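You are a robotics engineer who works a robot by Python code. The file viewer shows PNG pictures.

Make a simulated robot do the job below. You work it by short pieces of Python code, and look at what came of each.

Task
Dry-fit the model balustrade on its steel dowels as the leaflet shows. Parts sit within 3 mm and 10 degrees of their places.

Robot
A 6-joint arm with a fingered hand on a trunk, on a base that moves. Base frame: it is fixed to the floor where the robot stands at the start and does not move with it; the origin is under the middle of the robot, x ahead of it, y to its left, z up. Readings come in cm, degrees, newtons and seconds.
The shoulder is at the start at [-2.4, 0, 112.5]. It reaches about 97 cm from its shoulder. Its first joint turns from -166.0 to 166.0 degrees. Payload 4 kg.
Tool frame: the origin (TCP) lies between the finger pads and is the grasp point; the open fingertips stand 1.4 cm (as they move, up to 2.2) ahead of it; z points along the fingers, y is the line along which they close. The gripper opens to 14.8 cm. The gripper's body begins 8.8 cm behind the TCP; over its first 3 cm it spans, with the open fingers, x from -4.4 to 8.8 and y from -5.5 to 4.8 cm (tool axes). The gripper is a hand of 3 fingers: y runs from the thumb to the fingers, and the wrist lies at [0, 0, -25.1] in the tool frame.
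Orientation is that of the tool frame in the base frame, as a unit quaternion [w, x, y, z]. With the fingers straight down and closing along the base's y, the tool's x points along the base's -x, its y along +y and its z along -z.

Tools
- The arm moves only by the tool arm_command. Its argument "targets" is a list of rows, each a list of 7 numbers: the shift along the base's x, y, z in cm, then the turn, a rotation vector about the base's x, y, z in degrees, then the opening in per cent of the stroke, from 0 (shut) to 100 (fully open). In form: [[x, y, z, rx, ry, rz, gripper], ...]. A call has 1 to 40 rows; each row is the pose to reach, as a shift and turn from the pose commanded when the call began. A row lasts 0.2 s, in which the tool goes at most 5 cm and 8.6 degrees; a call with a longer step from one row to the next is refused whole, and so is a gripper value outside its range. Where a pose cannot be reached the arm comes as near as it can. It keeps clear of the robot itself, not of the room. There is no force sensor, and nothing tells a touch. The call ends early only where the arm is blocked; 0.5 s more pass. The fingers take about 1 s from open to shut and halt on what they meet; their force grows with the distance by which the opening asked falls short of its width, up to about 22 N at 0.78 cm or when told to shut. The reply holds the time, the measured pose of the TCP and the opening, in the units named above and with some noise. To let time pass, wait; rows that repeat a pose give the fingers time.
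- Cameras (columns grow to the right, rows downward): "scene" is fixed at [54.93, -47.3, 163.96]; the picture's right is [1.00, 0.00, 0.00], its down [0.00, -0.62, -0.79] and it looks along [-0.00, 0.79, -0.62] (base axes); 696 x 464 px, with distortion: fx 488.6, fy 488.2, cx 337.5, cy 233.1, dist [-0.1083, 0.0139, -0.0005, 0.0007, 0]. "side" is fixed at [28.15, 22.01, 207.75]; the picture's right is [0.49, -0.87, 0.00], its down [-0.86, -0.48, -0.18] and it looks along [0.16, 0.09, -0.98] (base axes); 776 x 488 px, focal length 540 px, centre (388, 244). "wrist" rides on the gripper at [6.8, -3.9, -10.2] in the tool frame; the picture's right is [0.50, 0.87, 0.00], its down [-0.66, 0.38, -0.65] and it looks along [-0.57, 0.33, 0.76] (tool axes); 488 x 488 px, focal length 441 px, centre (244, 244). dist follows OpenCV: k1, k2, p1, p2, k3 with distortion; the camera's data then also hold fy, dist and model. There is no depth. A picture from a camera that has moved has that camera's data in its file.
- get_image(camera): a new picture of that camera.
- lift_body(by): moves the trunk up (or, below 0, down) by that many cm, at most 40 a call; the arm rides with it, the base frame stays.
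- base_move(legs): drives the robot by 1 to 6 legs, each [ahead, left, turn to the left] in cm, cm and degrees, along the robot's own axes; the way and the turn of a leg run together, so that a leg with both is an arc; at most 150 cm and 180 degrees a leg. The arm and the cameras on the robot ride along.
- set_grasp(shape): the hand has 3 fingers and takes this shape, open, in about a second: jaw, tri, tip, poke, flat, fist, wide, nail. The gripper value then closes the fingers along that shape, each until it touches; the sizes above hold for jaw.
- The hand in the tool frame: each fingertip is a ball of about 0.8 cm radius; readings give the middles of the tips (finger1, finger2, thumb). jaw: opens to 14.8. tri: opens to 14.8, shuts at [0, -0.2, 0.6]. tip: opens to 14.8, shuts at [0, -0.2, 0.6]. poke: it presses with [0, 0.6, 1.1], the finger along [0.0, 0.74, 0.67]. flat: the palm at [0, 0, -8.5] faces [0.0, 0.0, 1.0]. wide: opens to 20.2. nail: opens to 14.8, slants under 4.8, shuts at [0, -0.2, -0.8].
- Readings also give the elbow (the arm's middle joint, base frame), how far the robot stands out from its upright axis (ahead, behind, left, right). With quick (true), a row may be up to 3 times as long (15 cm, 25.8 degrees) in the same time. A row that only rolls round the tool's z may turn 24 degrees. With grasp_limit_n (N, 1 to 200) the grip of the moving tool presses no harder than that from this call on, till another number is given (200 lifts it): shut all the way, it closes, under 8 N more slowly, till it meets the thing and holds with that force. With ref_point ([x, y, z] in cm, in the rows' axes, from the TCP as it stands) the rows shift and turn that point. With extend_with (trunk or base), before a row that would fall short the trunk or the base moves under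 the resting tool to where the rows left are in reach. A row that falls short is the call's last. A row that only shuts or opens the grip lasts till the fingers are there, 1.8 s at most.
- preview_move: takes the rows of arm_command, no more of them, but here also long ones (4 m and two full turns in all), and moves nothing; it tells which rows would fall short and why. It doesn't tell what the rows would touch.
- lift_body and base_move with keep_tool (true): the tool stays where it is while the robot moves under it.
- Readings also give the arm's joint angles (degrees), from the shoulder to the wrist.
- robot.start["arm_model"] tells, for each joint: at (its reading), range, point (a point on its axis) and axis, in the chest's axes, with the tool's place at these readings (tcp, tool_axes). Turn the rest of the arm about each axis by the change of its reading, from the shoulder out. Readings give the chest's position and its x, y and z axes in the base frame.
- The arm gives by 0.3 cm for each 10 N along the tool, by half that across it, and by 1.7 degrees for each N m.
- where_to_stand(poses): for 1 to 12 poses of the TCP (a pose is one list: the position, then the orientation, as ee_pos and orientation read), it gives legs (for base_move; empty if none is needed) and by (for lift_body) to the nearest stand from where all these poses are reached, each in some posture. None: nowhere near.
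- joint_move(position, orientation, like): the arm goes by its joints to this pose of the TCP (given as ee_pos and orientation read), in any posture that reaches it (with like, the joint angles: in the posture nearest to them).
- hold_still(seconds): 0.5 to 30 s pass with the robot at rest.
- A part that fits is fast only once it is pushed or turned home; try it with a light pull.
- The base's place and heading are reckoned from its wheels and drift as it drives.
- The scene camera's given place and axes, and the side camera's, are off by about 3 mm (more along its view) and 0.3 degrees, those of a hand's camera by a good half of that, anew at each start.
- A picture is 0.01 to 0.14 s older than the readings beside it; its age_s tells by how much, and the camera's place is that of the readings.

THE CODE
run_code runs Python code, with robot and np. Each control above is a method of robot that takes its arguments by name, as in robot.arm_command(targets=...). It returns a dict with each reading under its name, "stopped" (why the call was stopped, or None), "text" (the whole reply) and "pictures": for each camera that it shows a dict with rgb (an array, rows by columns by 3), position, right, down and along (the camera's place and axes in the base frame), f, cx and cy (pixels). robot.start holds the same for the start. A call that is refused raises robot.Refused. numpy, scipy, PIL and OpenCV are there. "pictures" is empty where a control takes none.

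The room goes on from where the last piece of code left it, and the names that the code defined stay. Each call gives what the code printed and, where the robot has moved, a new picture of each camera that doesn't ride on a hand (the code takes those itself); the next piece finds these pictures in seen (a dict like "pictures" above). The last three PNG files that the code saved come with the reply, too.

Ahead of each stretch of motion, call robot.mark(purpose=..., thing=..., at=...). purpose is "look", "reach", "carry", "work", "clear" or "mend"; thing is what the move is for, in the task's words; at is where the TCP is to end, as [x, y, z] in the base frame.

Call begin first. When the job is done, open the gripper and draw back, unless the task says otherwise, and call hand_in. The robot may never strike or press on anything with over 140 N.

Request:
begin()

```text
The code runs in /workdir/runs/start0.
t: 0.0
ee_pos: [34.2, 4.9, 117.82]
orientation: [-0.001, -0.001, 1.0, 0.0]
width: 14.78
shape: jaw
fingertips: [[7.13, 4.02, 0.6], [-7.05, 4.14, 0.56], [0.01, -8.22, 0.66]]
joint angles: [-8.7, -8.8, 0.0, 109.5, -1.2, 71.8, -81.0]
elbow: [0.62, -0.49, 150.02]
trunk travel left (down, up): [-27.5, 4.2]
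robot x, y, heading: [-0.22, 0.06, 0.1]
stands out: [42.5, 27.8, 35.2, 26.0]
chest position: [-5.44, -0.0, 112.95]
chest axes: [[0.9912, 0.0, -0.1322], [0.0, 1.0, 0.0], [0.1322, 0.0, 0.9912]]
at 0 s; pictures: scene, side
```

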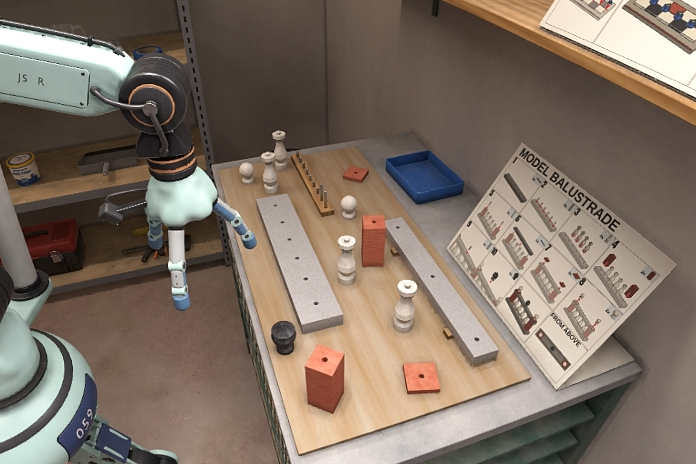

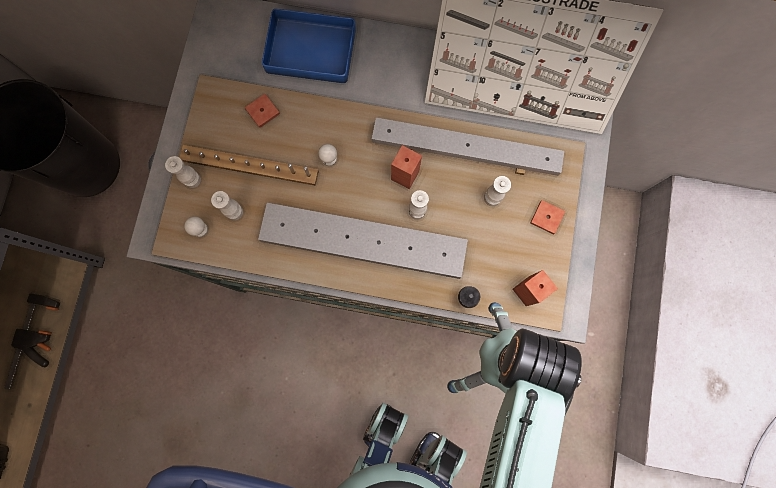

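```python
import numpy as np, cv2, json
from PIL import Image
print(robot.start.keys())
print({k:v for k,v in robot.start.items() if k not in('pictures','text')})
P=robot.start['pictures']
for k,v in P.items():
    print(k,{a:(b if a!='rgb' else b.shape) for a,b in v.items()})
def crop(img,x0,y0,x1,y1,s,name):
    im=Image.fromarray(img[y0:y1,x0:x1]).resize(((x1-x0)*s,(y1-y0)*s),Image.LANCZOS); im.save(name)
crop(P['scene']['rgb'],440,135,690,400,5,'a.png')
crop(P['side']['rgb'],415,0,670,140,6,'b.png')
w=robot.get_image(camera='wrist')
print(w.keys(), w['text'])
Image.fromarray(w['pictures']['wrist']['rgb']).save('c.png')
```

```text
dict_keys(['stopped', 'text', 't', 'ee_pos', 'orientation', 'width', 'shape', 'fingertips', 'joint angles', 'elbow', 'trunk travel left (down, up)', 'robot x, y, heading', 'stands out', 'chest position', 'chest axes', 'pictures', 'arm_model'])
{'stopped': None, 't': 0.0, 'ee_pos': [34.2, 4.9, 117.82], 'orientation': [-0.001, -0.001, 1.0, 0.0], 'width': 14.78, 'shape': 'jaw', 'fingertips': [[7.13, 4.02, 0.6], [-7.05, 4.14, 0.56], [0.01, -8.22, 0.66]], 'joint angles': [-8.7, -8.8, 0.0, 109.5, -1.2, 71.8, -81.0], 'elbow': [0.62, -0.49, 150.02], 'trunk travel left (down, up)': [-27.5, 4.2], 'robot x, y, heading': [-0.22, 0.06, 0.1], 'stands out': [42.5, 27.8, 35.2, 26.0], 'chest position': [-5.44, -0.0, 112.95], 'chest axes': [[0.9912, 0.0, -0.1322], [0.0, 1.0, 0.0], [0.1322, 0.0, 0.9912]], 'arm_model': {'at': [-8.73, -8.81, 0.0, 109.53, -1.21, 71.76, -80.96], 'range': [[-164.0, 164.0], [-84.0, 118.0], [0.0, 0.0], [2.0, 147.0], [-164.0, 164.0], [-115.0, 115.0], [-172.0, 172.0]], 'point': [[3.0, 0.0, -16.75], [3.0, 0.0, 0.0], [1.3, -0.26, 11.1], [1.05, -0.3, 37.58], [12.49, 1.46, 39.26], [35.31, 4.96, 34.89], [36.24, 4.96, 27.95]], 'axis': [[0.0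, 0.0, -1.0], [-0.1517, 0.9884, 0.0], [0.0, 0.0, 0.0], [-0.1517, 0.9884, 0.0], [0.9712, 0.1491, -0.186], [-0.1556, 0.9876, -0.0208], [0.1324, 0.0, -0.9912]], 'slides': [False, False, False, False, False, False, False], 'tcp': [38.63, 4.96, 10.04], 'tool_axes': [[-0.9912, 0.0001, -0.1325], [0.0001, 1.0, 0.0], [0.1324, 0.0, -0.9912]]}}
scene {'position': array([ 54.93, -47.3 , 163.96]), 'right': array([1.    , 0.0045, 0.    ]), 'down': array([ 0.0028, -0.6185, -0.7858]), 'along': array([-0.0035,  0.7858, -0.6185]), 'f': 488.6, 'cx': 337.5, 'cy': 233.1, 'fy': 488.2, 'dist': array([-0.1083,  0.0139, -0.0005,  0.0007,  0.    ]), 'model': 'radial', 'age_s': 0.119, 'rgb': (464, 696, 3)}
wrist {'position': array([ 27.44,   1.04, 128.03]), 'right': array([-4.997e-01,  8.662e-01, -6.000e-04]), 'down': array([0.6554, 0.3787, 0.6535]), 'along': array([ 0.5663,  0.3261, -0.7569]), 'f': 440.9, 'cx': 244.0, 'cy': 244.0, 'age_s': 0.023, 'rgb': (488, 488, 3)}
side {'position': array([ 28.15,  22.01, 207.75]), 'right': array([ 0.4918, -0.8707,  0.    ]), 'down': array([-0.8567, -0.4839, -0.1789]), 'along': array([ 0.1558,  0.088 , -0.9839]), 'f': 540.2, 'cx': 388.0, 'cy': 244.0, 'age_s': 0.107, 'rgb': (488, 776, 3)}
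dict_keys(['stopped', 'text', 'taken', 'pictures']) taken
at 0 s; pictures: a.png, b.png, c.png
```

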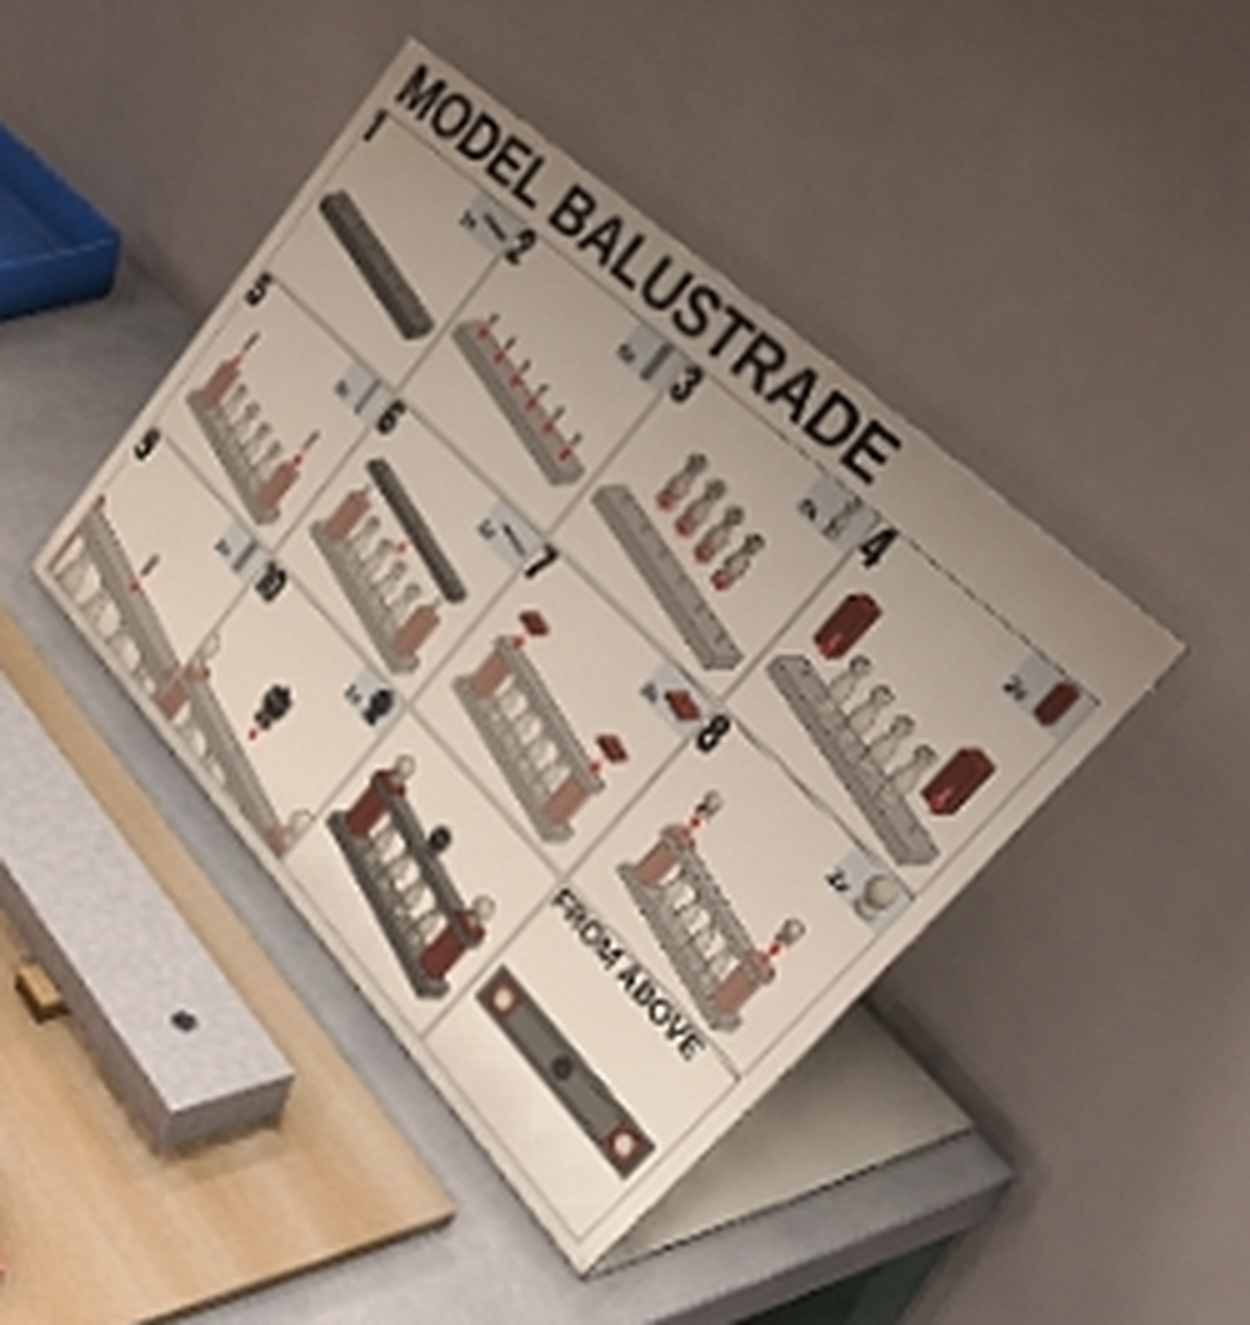

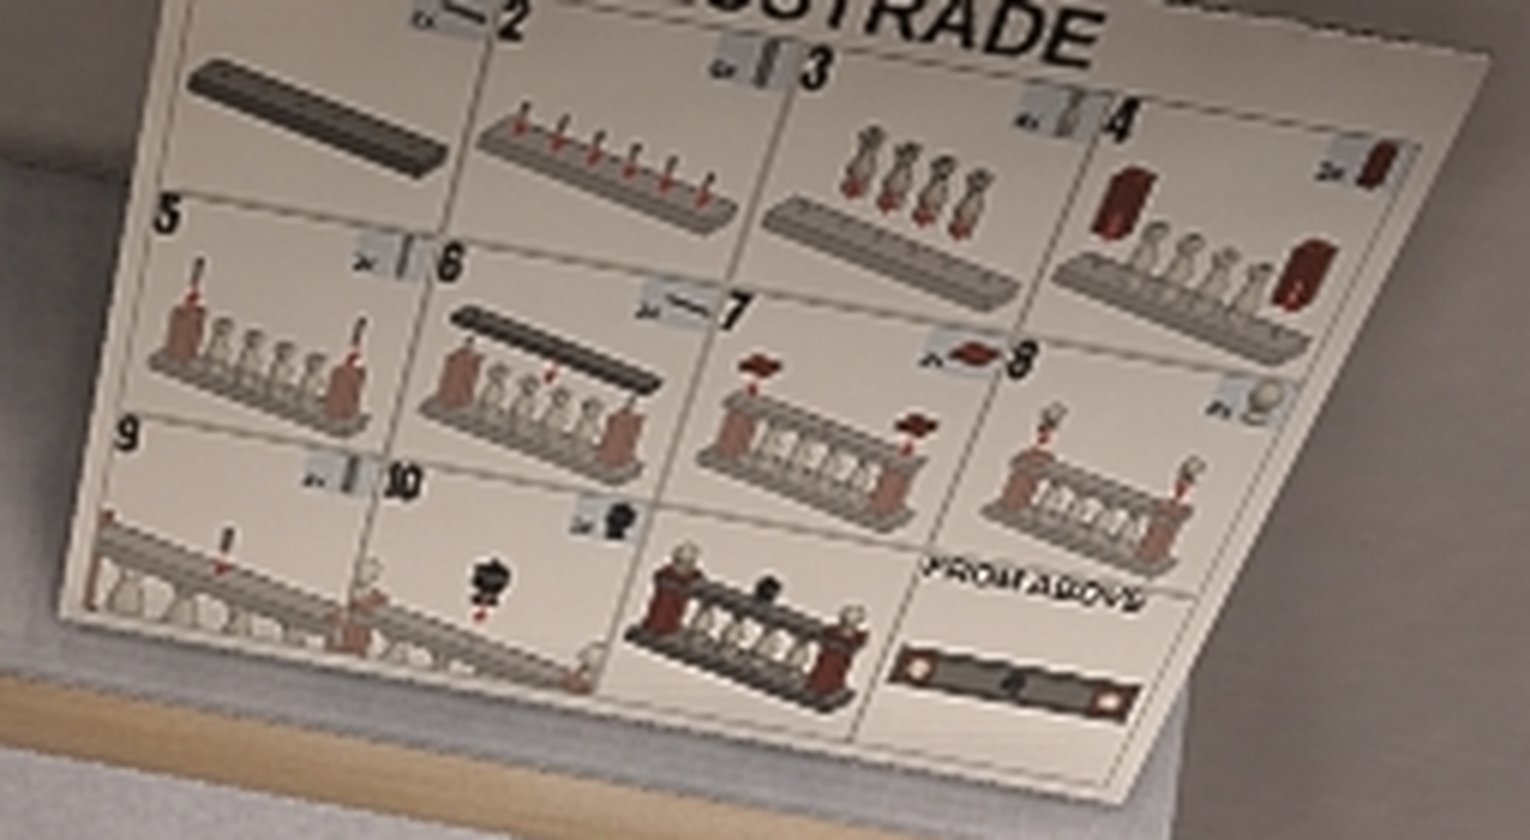

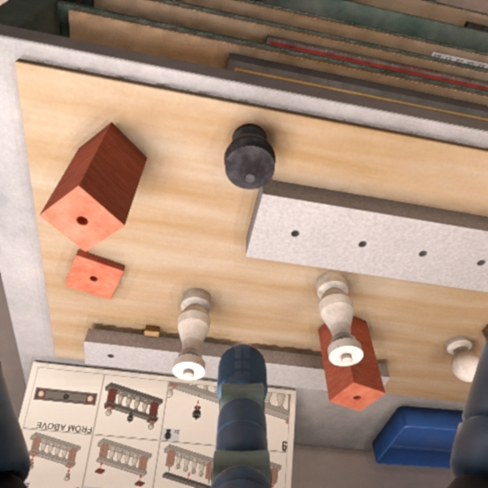

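```python
def grab(cam,n=6):
    ims=[];
    for i in range(n):
        p=robot.get_image(camera=cam)['pictures'][cam]; ims.append(p['rgb'].astype(np.float32))
    p=dict(p); p['rgb']=np.clip(np.mean(ims,0)+.5,0,255).astype(np.uint8); p['f32']=np.mean(ims,0)
    return p
S0=grab('scene',12); D0=grab('side',12); W0=grab('wrist',12)
def crop(img,x0,y0,x1,y1,s,name,grid=True,step=10):
    im=cv2.resize(img[y0:y1,x0:x1],None,fx=s,fy=s,interpolation=cv2.INTER_CUBIC).copy()
    if grid:
        for x in range((x0//step+1)*step,x1,step):
            X=int((x-x0+.5)*s); cv2.line(im,(X,0),(X,8),(0,255,0),1); cv2.putText(im,str(x),(X-12,20),0,.38,(0,255,0),1)
        for y in range((y0//step+1)*step,y1,step):
            Y=int((y-y0+.5)*s); cv2.line(im,(0,Y),(8,Y),(0,255,0),1); cv2.putText(im,str(y),(10,Y+4),0,.38,(0,255,0),1)
    Image.fromarray(im).save(name)
crop(S0['rgb'],220,120,400,260,7,'a.png')
crop(D0['rgb'],150,80,360,260,6,'b.png')
crop(S0['rgb'],255,200,520,430,5,'c.png')
```

```text
at 0 s; pictures: a.png, b.png, c.png
```

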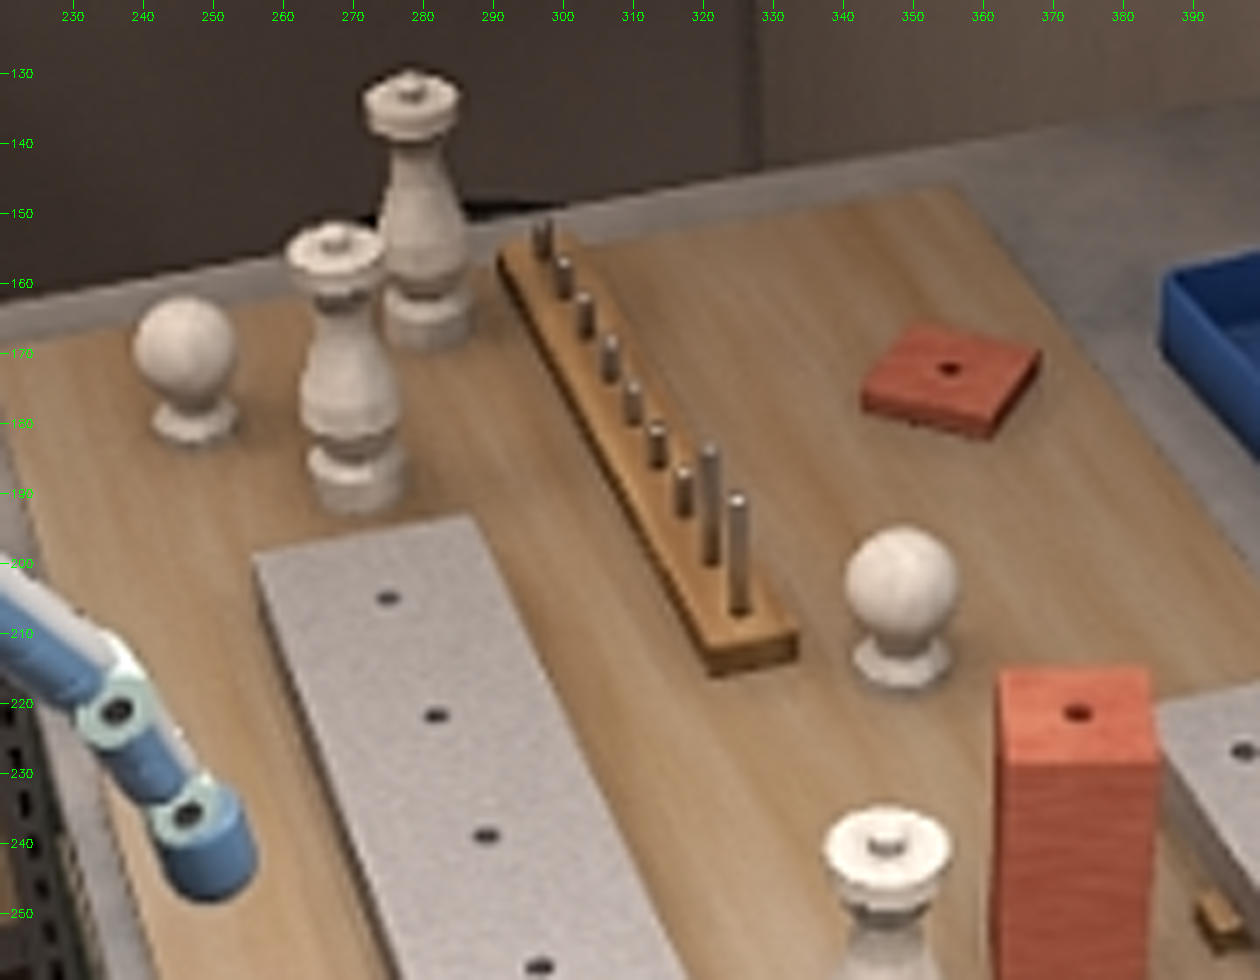

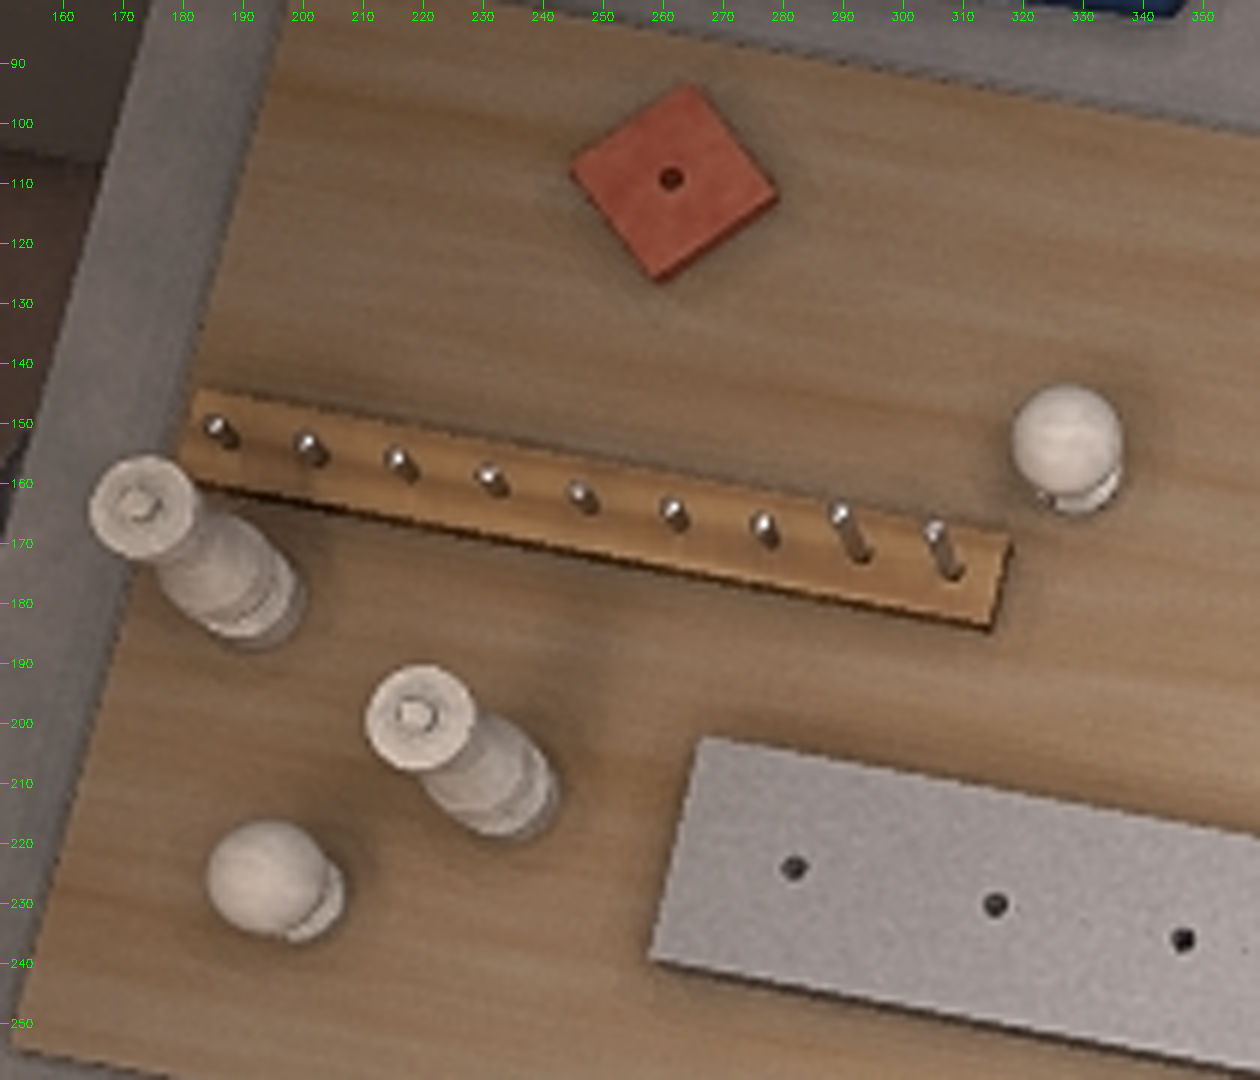

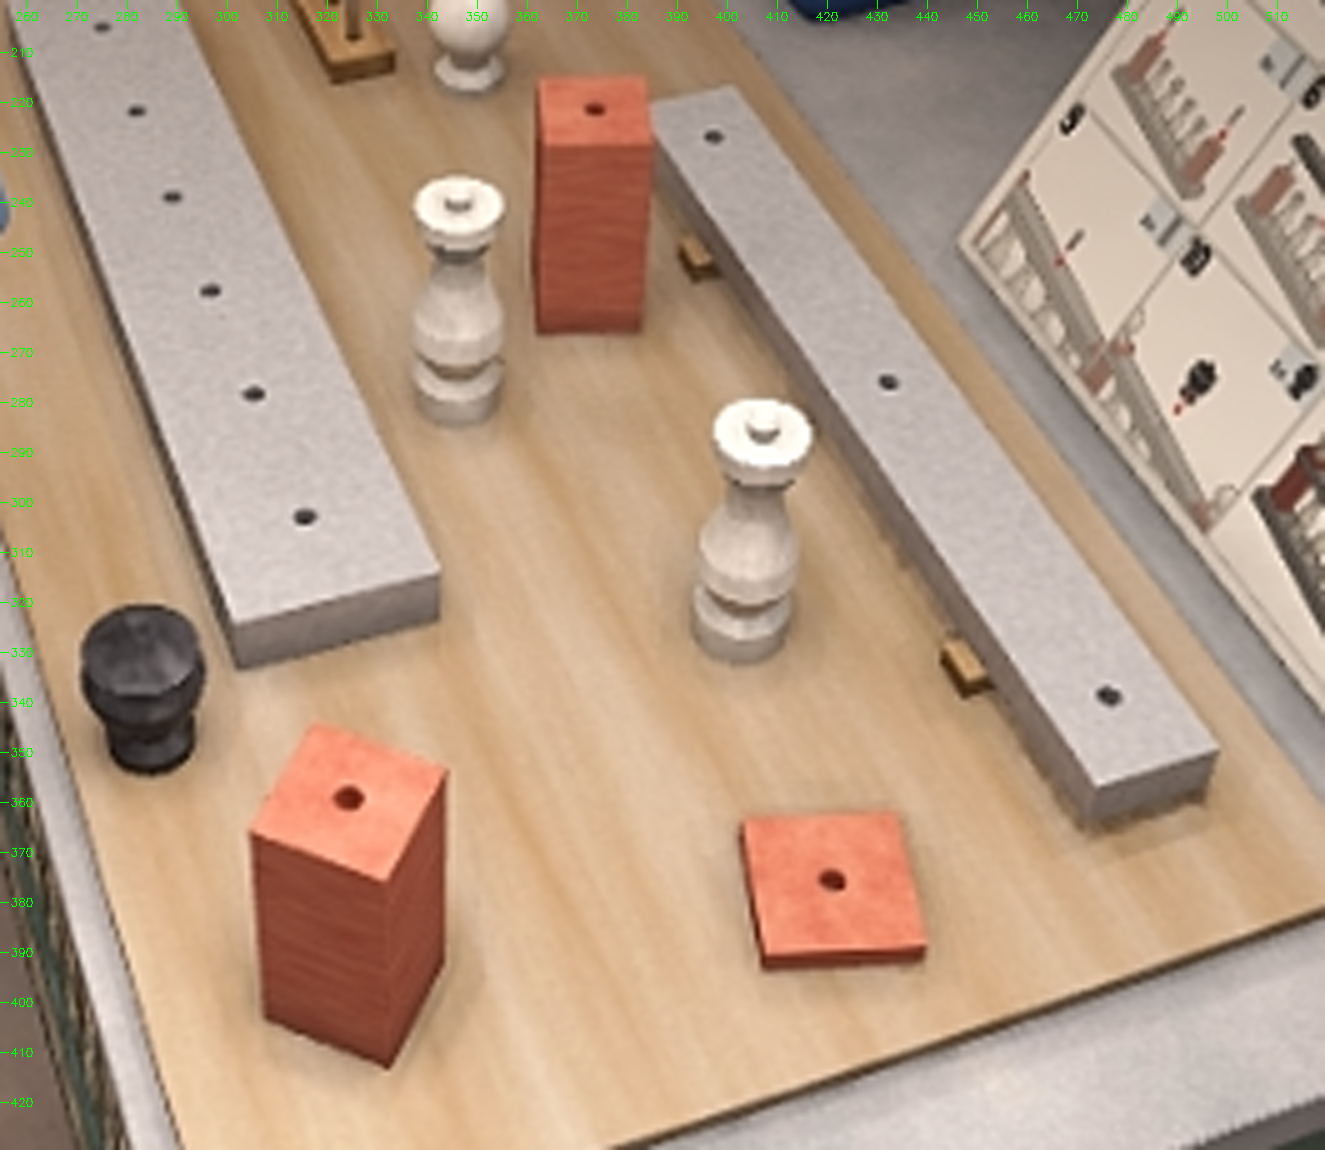

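```python
crop(D0['rgb'],360,105,590,325,5,'a.png')
crop(W0['rgb'],0,100,250,420,4,'b.png')
crop(W0['rgb'],230,150,488,430,4,'c.png')
```

```text
at 0 s; pictures: a.png, b.png, c.png
```

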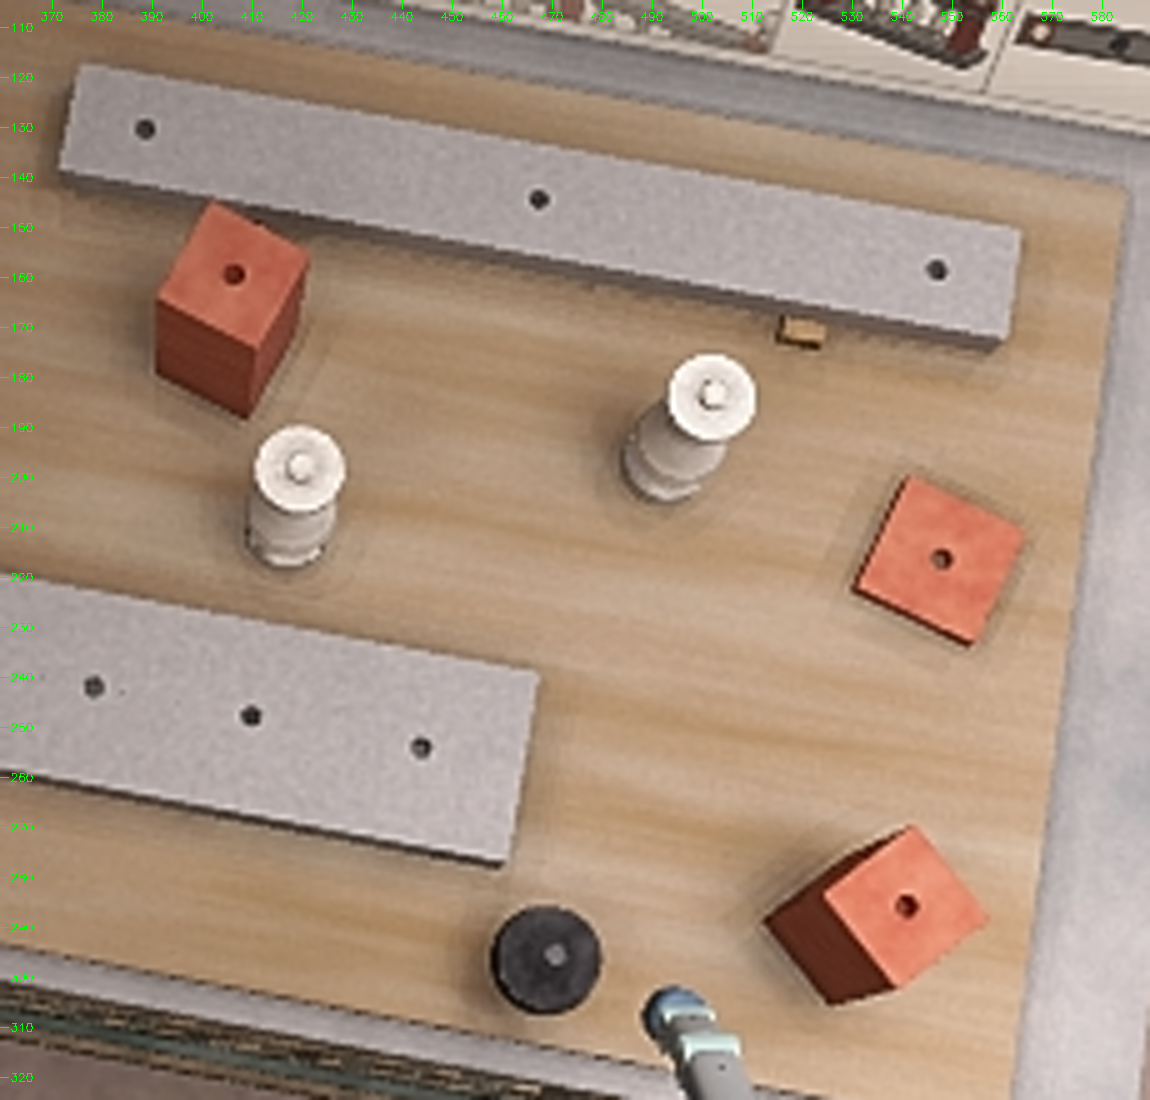

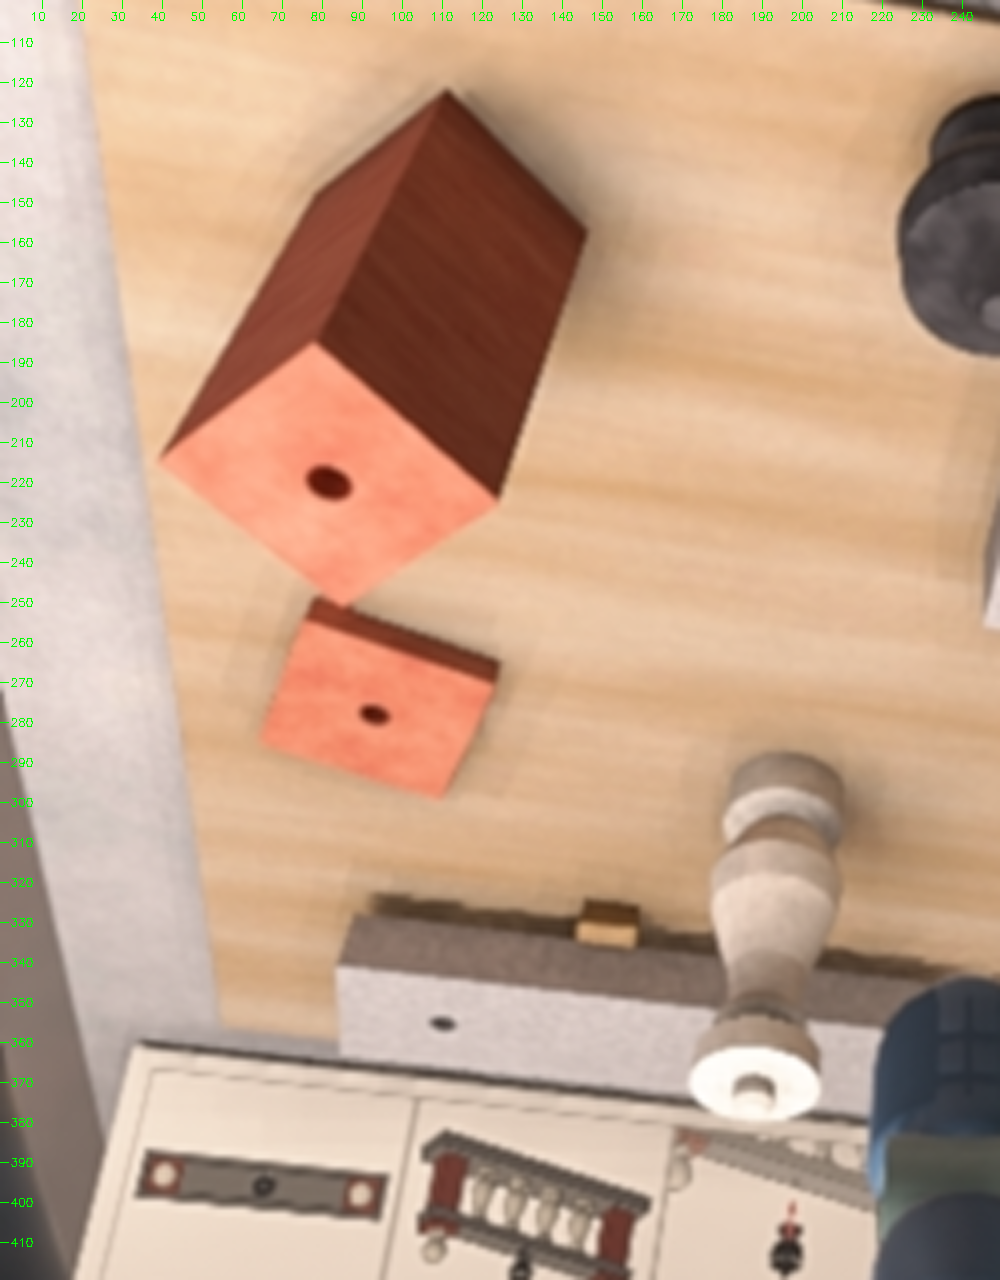

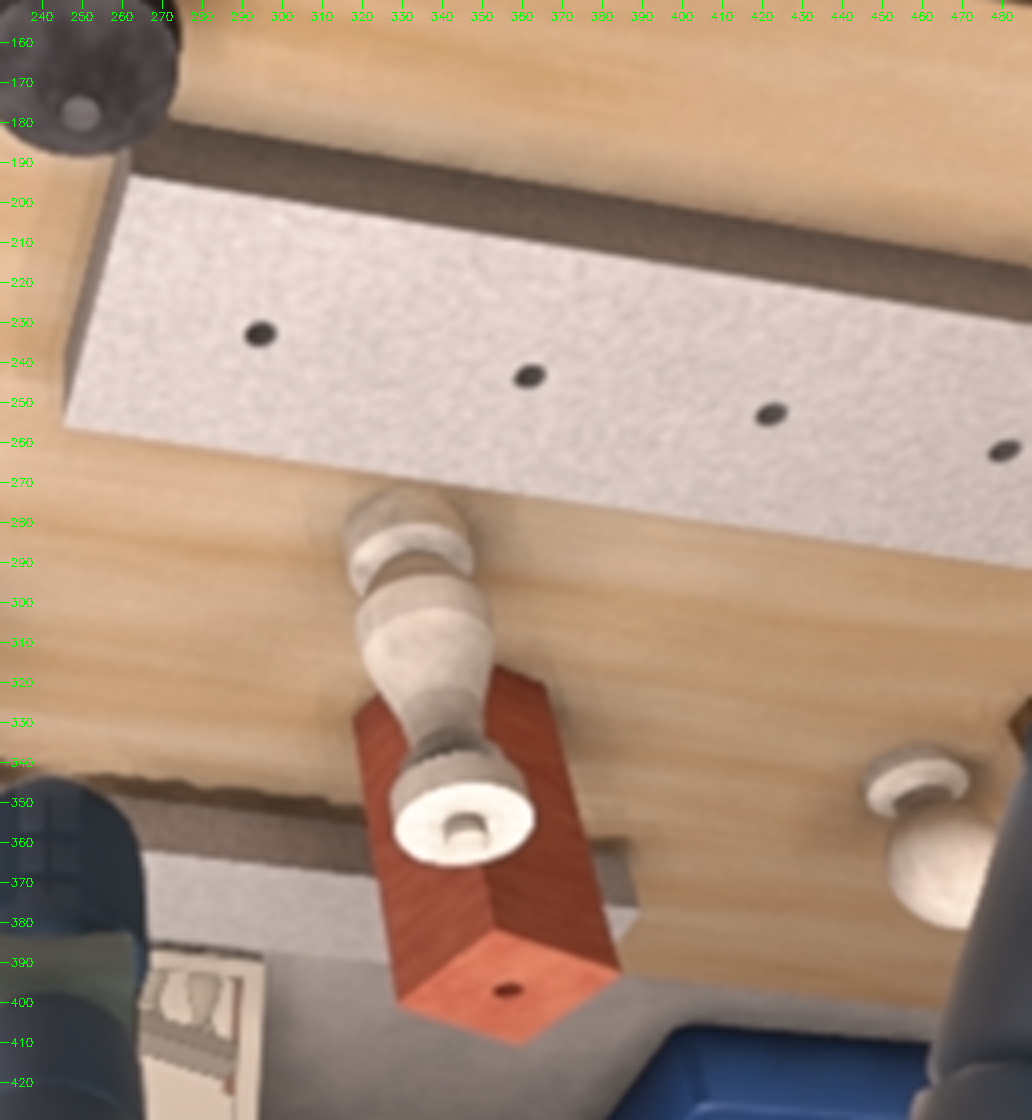

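```python
from scipy.spatial.transform import Rotation as R
from scipy.optimize import least_squares
np.set_printoptions(precision=2,suppress=True,linewidth=160)
def camR(c): 
    M=np.array([c['right'],c['down'],c['along']],float); u,s,vt=np.linalg.svd(M); return u@vt
def proj(c,X):
    X=np.atleast_2d(np.asarray(X,float)); q=(X-c['position'])@camR(c).T
    x=q[:,0]/q[:,2]; y=q[:,1]/q[:,2]
    if 'dist' in c:
        k1,k2,p1,p2,k3=c['dist']; r2=x*x+y*y; g=1+k1*r2+k2*r2**2+k3*r2**3
        x,y=x*g+2*p1*x*y+p2*(r2+2*x*x), y*g+p1*(r2+2*y*y)+2*p2*x*y
    return np.stack([c['f']*x+c['cx']-.5,c.get('fy',c['f'])*y+c['cy']-.5],1)
def ray(c,uv):
    x=(uv[0]+.5-c['cx'])/c['f']; y=(uv[1]+.5-c['cy'])/c.get('fy',c['f'])
    if 'dist' in c:
        k1,k2,p1,p2,k3=c['dist']; x0,y0=x,y
        for i in range(20):
            r2=x*x+y*y; g=1+k1*r2+k2*r2**2+k3*r2**3
            x,y=(x0-2*p1*x*y-p2*(r2+2*x*x))/g,(y0-p1*(r2+2*y*y)-2*p2*x*y)/g
    d=np.array([x,y,1.])@camR(c); return d/np.linalg.norm(d)
def onz(c,uv,z):
    d=ray(c,uv); return c['position']+d*(z-c['position'][2])/d[2]
def tri(obs):
    A=np.zeros((3,3));b=np.zeros(3)
    for c,uv in obs:
        d=ray(c,uv); M=np.eye(3)-np.outer(d,d); A+=M; b+=M@c['position']
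    X=np.linalg.solve(A,b)
    return X,[proj(c,X)[0]-uv for c,uv in obs]
def blob(c,uv,r=4,ch=None):
    img=c['f32'] if 'f32' in c else c['rgb'].astype(float)
    g=img.mean(2) if ch is None else img[...,ch]
    u,v=uv
    for it in range(4):
        ys,xs=np.mgrid[int(round(v))-r-2:int(round(v))+r+3,int(round(u))-r-2:int(round(u))+r+3]
        p=g[ys,xs]; d=np.hypot(xs-u,ys-v)
        bg=np.median(p[(d>r)&(d<r+2)]); lo=p[d<=r].min()
        w=np.clip((bg-p)/(bg-lo),0,1); w=np.clip((w-.2)/.5,0,1)*(d<=r)
        u=(w*xs).sum()/w.sum(); v=(w*ys).sum()/w.sum()
    return np.array([u,v])
L={}
L['h1']=dict(S=(275,205),D=(282,224))
L['h2']=dict(S=(282,221.7),D=(315.3,230.2))
L['h3']=dict(S=(289,239),D=(346.8,236),W=(480.5,262))
L['h4']=dict(S=(296.6,257.6),D=(378.4,241.8),W=(422,253))
L['h5']=dict(S=(305.3,278.2),D=(409.8,247.7),W=(362,243.5))
L['h6']=dict(S=(315.5,303),D=(443.8,254),W=(294.5,233))
L['r1']=dict(S=(397.2,226.7),D=(388.7,130.3))
L['r2']=dict(S=(432.3,276),D=(467.4,144.4))
L['r3']=dict(S=(476.4,338.6),D=(547,158.5),W=(110,355.3))
L['pA']=dict(S=(373.6,221.3),D=(406.4,159.3),W=(356.5,397))
L['pB']=dict(S=(324.2,359),D=(541,285.7),W=(81.7,220))
L['cA']=dict(S=(355.2,172.2),D=(261.4,109.2))
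L['cB']=dict(S=(421,375.6),D=(548,216.3),W=(93,278))
C={'S':S0,'D':D0,'W':W0}
for k,o in L.items():
    for c in o:
        o[c]=blob(C[c],o[c],r=(8 if k=='pB' else 6) if c=='W' else 4,ch=0)
    X,res=tri([(C[c],o[c]) for c in o]); print(k,X,np.array(res).ravel(), np.array(list(o.values())).ravel())
```

```text
h1 [38.73 54.38 92.82] [ 0.1  -0.03 -0.03  0.12] [274.97 205.   281.93 224.26]
h2 [41.15 47.32 92.83] [ 0.09 -0.03 -0.03  0.1 ] [281.88 221.67 315.51 230.41]
Traceback (most recent call last):
  File "code4", line 58, in <module>
    o[c]=blob(C[c],o[c],r=(8 if k=='pB' else 6) if c=='W' else 4,ch=0)
         ~~~~^^^^^^^^^^^^^^^^^^^^^^^^^^^^^^^^^^^^^^^^^^^^^^^^^^^^^^^^^
  File "code4", line 36, in blob
    p=g[ys,xs]; d=np.hypot(xs-u,ys-v)
      ~^^^^^^^
IndexError: index 488 is out of bounds for axis 1 with size 488
at 0 s; pictures: none, as the robot has not moved
```

```python
def blob(c,uv,r=4,ch=None,sign=1):
    img=c['f32'] if 'f32' in c else c['rgb'].astype(float)
    g=img.mean(2) if ch is None else img[...,ch]
    g=np.pad(g,30,mode='edge')*sign
    u,v=uv
    for it in range(4):
        ys,xs=np.mgrid[int(round(v))-r-2:int(round(v))+r+3,int(round(u))-r-2:int(round(u))+r+3]
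        p=g[ys+30,xs+30]; d=np.hypot(xs-u,ys-v)
        bg=np.median(p[(d>r)&(d<r+2)]); lo=p[d<=r].min()
        w=np.clip((bg-p)/(bg-lo),0,1); w=np.clip((w-.2)/.5,0,1)*(d<=r)
        u=(w*xs).sum()/w.sum(); v=(w*ys).sum()/w.sum()
    return np.array([u,v])
for k,o in L.items():
    for c in o:
        o[c]=blob(C[c],o[c],r=(8 if k=='pB' else 6) if c=='W' else 4,ch=0)
    X,res=tri([(C[c],o[c]) for c in o]); print(k,X,np.array(res).ravel(), np.array(list(o.values())).ravel())
def px(x0,y0,s): return lambda X,Y:(x0+X/s-.5,y0+Y/s-.5)
sa=px(220,120,7); db=px(150,80,6); sc=px(255,200,5); da=px(360,105,5); wb=px(0,100,4); wc=px(230,150,4)
M={}
M['base_nl']=dict(S=sa(253,555),D=db(651,957))
M['base_fl']=dict(S=sa(471,515),D=db(701,737))
M['base_nr']=dict(S=sc(233,626),D=da(506,860),W=wc(129,175))
M['base_fr']=dict(S=sc(440,570),D=da(540,674),W=wc(64,427))
M['pB_bot']=dict(S=sc(264,1018),D=da(765,918),W=wb(588,232))
M['pB_bot2']=dict(S=sc(388,1068),D=da(834,1004),W=wb(447,89))
M['pB_t1']=dict(S=sc(250,830),D=da(823,893),W=wb(500,498))
M['pB_t2']=dict(S=sc(386,880),D=da(896,989),W=wb(316,342))
M['pB_t3']=dict(S=sc(448,770),D=da(991,917),W=wb(159,459))
M['pB_t4']=dict(S=sc(318,724),D=da(913,825),W=wb(343,607))
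M['rail_nr']=dict(S=sc(1096,789),D=da(1007,339),W=wb(337,966))
M['rail_fr']=dict(S=sc(1219,749),D=da(1022,229))
M['rail_fl']=dict(S=sc(735,86),D=da(80,63))
M['bal1']=dict(S=sa(411,87),D=db(139,502))
M['bal2']=dict(S=sa(335,238),D=db(416,713))
M['bal3']=dict(S=sc(458,198),D=da(301,465),W=wc(467,837))
M['bal4']=dict(S=sc(763,424),D=da(714,392),W=wb(754,1099))
M['ball1']=dict(S=sa(185,347),D=db(267,879))
M['ball2']=dict(S=sa(902,583),D=db(1068,439))
M['urn']=dict(S=sc(142,635),D=da(555,954),W=wc(81,113))
M['rack_nr']=dict(S=sa(708,651),D=db(993,622))
M['rack_fr']=dict(S=sa(798,633),D=db(1010,531))
for i,(a,b) in enumerate(zip([(542,222),(563,259),(584,296),(609,338),(632,381),(657,425),(683,468),(709,447),(737,496)],[(216,425),(307,442),(398,459),(488,476),(580,492),(672,509),(763,524),(840,513),(935,530)])):
    M['d%d'%(i+1)]=dict(S=sa(*a),D=db(*b))
for k,o in M.items():
    X,res=tri([(C[c],o[c]) for c in o]); print(k,X,np.array(res).ravel())
```

```text
h1 [38.73 54.38 92.82] [ 0.1  -0.03 -0.03  0.12] [274.97 205.   281.93 224.26]
h2 [41.15 47.32 92.83] [ 0.09 -0.03 -0.03  0.1 ] [281.88 221.67 315.51 230.41]
h3 [43.4  40.8  92.44] [ 0.13  0.85 -0.    0.22  1.43  1.56] [289.01 238.96 346.76 236.24 480.65 262.29]
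h4 [45.65 34.18 92.48] [ 0.2   0.88 -0.04  0.4   1.31  1.76] [296.63 257.63 378.39 241.92 422.33 253.2 ]
h5 [47.92 27.64 92.39] [0.05 0.89 0.04 0.31 1.24 1.75] [305.39 278.33 409.71 247.71 361.98 243.67]
h6 [50.32 20.53 92.4 ] [-0.01  0.82  0.02  0.34  1.01  1.71] [315.53 302.97 443.86 254.07 294.61 233.14]
r1 [68.82 44.7  93.31] [-0.13  0.05  0.05 -0.14] [397.33 226.87 388.54 130.4 ]
r2 [74.65 27.79 93.23] [-0.24  0.09  0.09 -0.23] [432.24 276.   467.42 144.4 ]
r3 [80.51 10.84 92.8 ] [-0.32  1.36 -0.08  0.11  0.73  1.88] [476.31 338.79 546.92 158.55 110.27 355.49]
pA [ 62.47  36.92 100.45] [ 0.13  1.2  -0.1   0.19  1.32  2.1 ] [373.53 221.38 406.33 159.46 356.54 397.2 ]
pB [ 52.68   0.75 100.31] [-0.1   0.8  -0.12  0.44  0.8   2.18] [324.35 359.22 541.04 285.67  81.72 220.25]
cA [59.61 73.02 91.24] [ 0.03 -0.01 -0.01  0.03] [355.23 172.29 261.45 109.36]
cB [69.59  4.42 90.57] [-0.43  1.17 -0.14  0.12  0.57  1.85] [421.01 375.6  548.08 216.32  93.16 278.22]
base_nl [33.39 57.19 92.81] [ 0.09 -0.03 -0.03  0.11]
base_fl [41.25 59.95 92.76] [ 0.09 -0.03 -0.03  0.1 ]
base_nr [47.81 15.   92.22] [0.27 0.65 0.2  0.6  1.48 1.61]
base_fr [55.69 17.64 92.49] [-0.12  0.83 -0.11  0.25  0.61  1.65]
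pB_bot [51.24  2.97 87.36] [ 10.51  -9.13   0.38   4.63  -3.16 -14.61]
pB_bot2 [52.05 -0.67 85.66] [-10.16   3.96   0.87  -7.06  -1.17   3.31]
pB_t1 [51.09  3.02 98.55] [ 10.61 -10.22   0.81   5.22  -3.26 -17.01]
pB_t2 [52.03 -0.63 97.07] [-11.35   3.71   2.43  -8.5    0.71   1.65]
pB_t3 [ 54.09  -1.47 102.09] [-11.22  11.18  -0.9   -3.39   3.09  23.6 ]
pB_t4 [ 53.26   2.07 103.04] [ 9.72 -1.73 -1.99  9.29  2.1   5.06]
rail_nr [79.2   6.73 92.72] [-0.24  1.09 -0.16  0.12  0.46  1.55]
rail_fr [84.06  8.43 93.05] [-0.22  0.08  0.09 -0.17]
rail_fl [70.19 48.83 93.27] [-0.28  0.11  0.11 -0.32]
bal1 [ 37.8   78.22 101.4 ] [ 0.26 -0.08 -0.09  0.37]
bal2 [ 36.18  65.98 101.26] [ 0.32 -0.09 -0.1   0.41]
bal3 [ 56.53  30.52 100.77] [ 0.41  0.93 -0.17  0.54  1.21  1.93]
bal4 [ 67.6   17.25 100.79] [ 0.21  1.14 -0.16  0.46  1.01  2.11]
ball1 [28.97 70.37 93.9 ] [ 0.15 -0.04 -0.05  0.2 ]
ball2 [57.36 53.73 94.  ] [ 0.12 -0.04 -0.04  0.14]
urn [44.84 11.68 95.74] [ 0.21 -0.19  0.06  0.07  0.06 -0.45]
rack_nr [50.43 53.24 91.35] [ 0.42 -0.14 -0.13  0.48]
rack_fr [53.74 54.5  91.28] [ 0.63 -0.22 -0.21  0.73]
d1 [42.46 81.67 93.32] [ 0.18 -0.06 -0.06  0.24]
d2 [43.56 78.35 93.38] [ 0.14 -0.05 -0.05  0.19]
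d3 [44.65 74.99 93.54] [ 0.13 -0.04 -0.04  0.17]
d4 [45.8  71.82 93.41] [-0.04  0.01  0.01 -0.05]
d5 [46.91 68.52 93.41] [ 0.07 -0.02 -0.02  0.08]
d6 [48.03 65.22 93.43] [ 0.02 -0.01 -0.01  0.03]
d7 [49.16 61.95 93.57] [ 0.03 -0.01 -0.01  0.03]
d8 [50.31 58.72 96.57] [ 0.05 -0.02 -0.02  0.06]
d9 [51.43 55.41 96.6 ] [ 0.08 -0.03 -0.03  0.09]
at 0 s; pictures: none, as the robot has not moved
```

```python
def quat(Rm):
    q=R.from_matrix(Rm).as_quat(); return [float(q[3]),float(q[0]),float(q[1]),float(q[2])]
def q2R(q): return R.from_quat([q[1],q[2],q[3],q[0]]).as_matrix()
R0=np.diag([-1.,1,-1])
def Rdown(yaw): return R.from_euler('z',yaw,degrees=True).as_matrix()@R0
pts=[(52.7,.75,99),(69.6,4.4,91),(37.8,78.2,99),(59.6,73,91),(42.5,81.7,93),(74.6,27.8,93),(38.7,54.4,112),(50.3,20.5,112),(44.8,11.7,95),(29,70,94),(67.6,17,105)]
for yaw in (19,-41,79):
    r=robot.where_to_stand(poses=[list(map(float,p))+quat(Rdown(yaw)) for p in pts]); print(yaw,r['text'])
for uv in [(385,405),(455,443),(428,432)]:
    print([onz(D0,uv,z) for z in (5,20,40,60)])
for uv in [(128,257),(586,342)]: print(onz(D0,uv,89.5))
crop(D0['rgb'],130,280,620,488,3,'a.png',step=20)
crop(S0['rgb'],0,0,300,464,3,'b.png',step=20)
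```

```text
19 legs: None
by: None
-41 legs: None
by: None
79 legs: None
by: None
[array([ 8.1 , 11.72,  5.  ]), array([ 9.58, 12.48, 20.  ]), array([11.56, 13.5 , 40.  ]), array([13.54, 14.51, 60.  ])]
[array([  9.01, -16.52,   5.  ]), array([ 10.42, -13.67,  20.  ]), array([12.31, -9.87, 40.  ]), array([14.2 , -6.07, 60.  ])]
[array([ 7.56, -6.31,  5.  ]), array([ 9.08, -4.21, 20.  ]), array([11.11, -1.42, 40.  ]), array([13.14,  1.37, 60.  ])]
[15.96 81.13 89.5 ]
[ 49.12 -15.24  89.5 ]
at 0 s; pictures: scene, side, a.png, b.png
```

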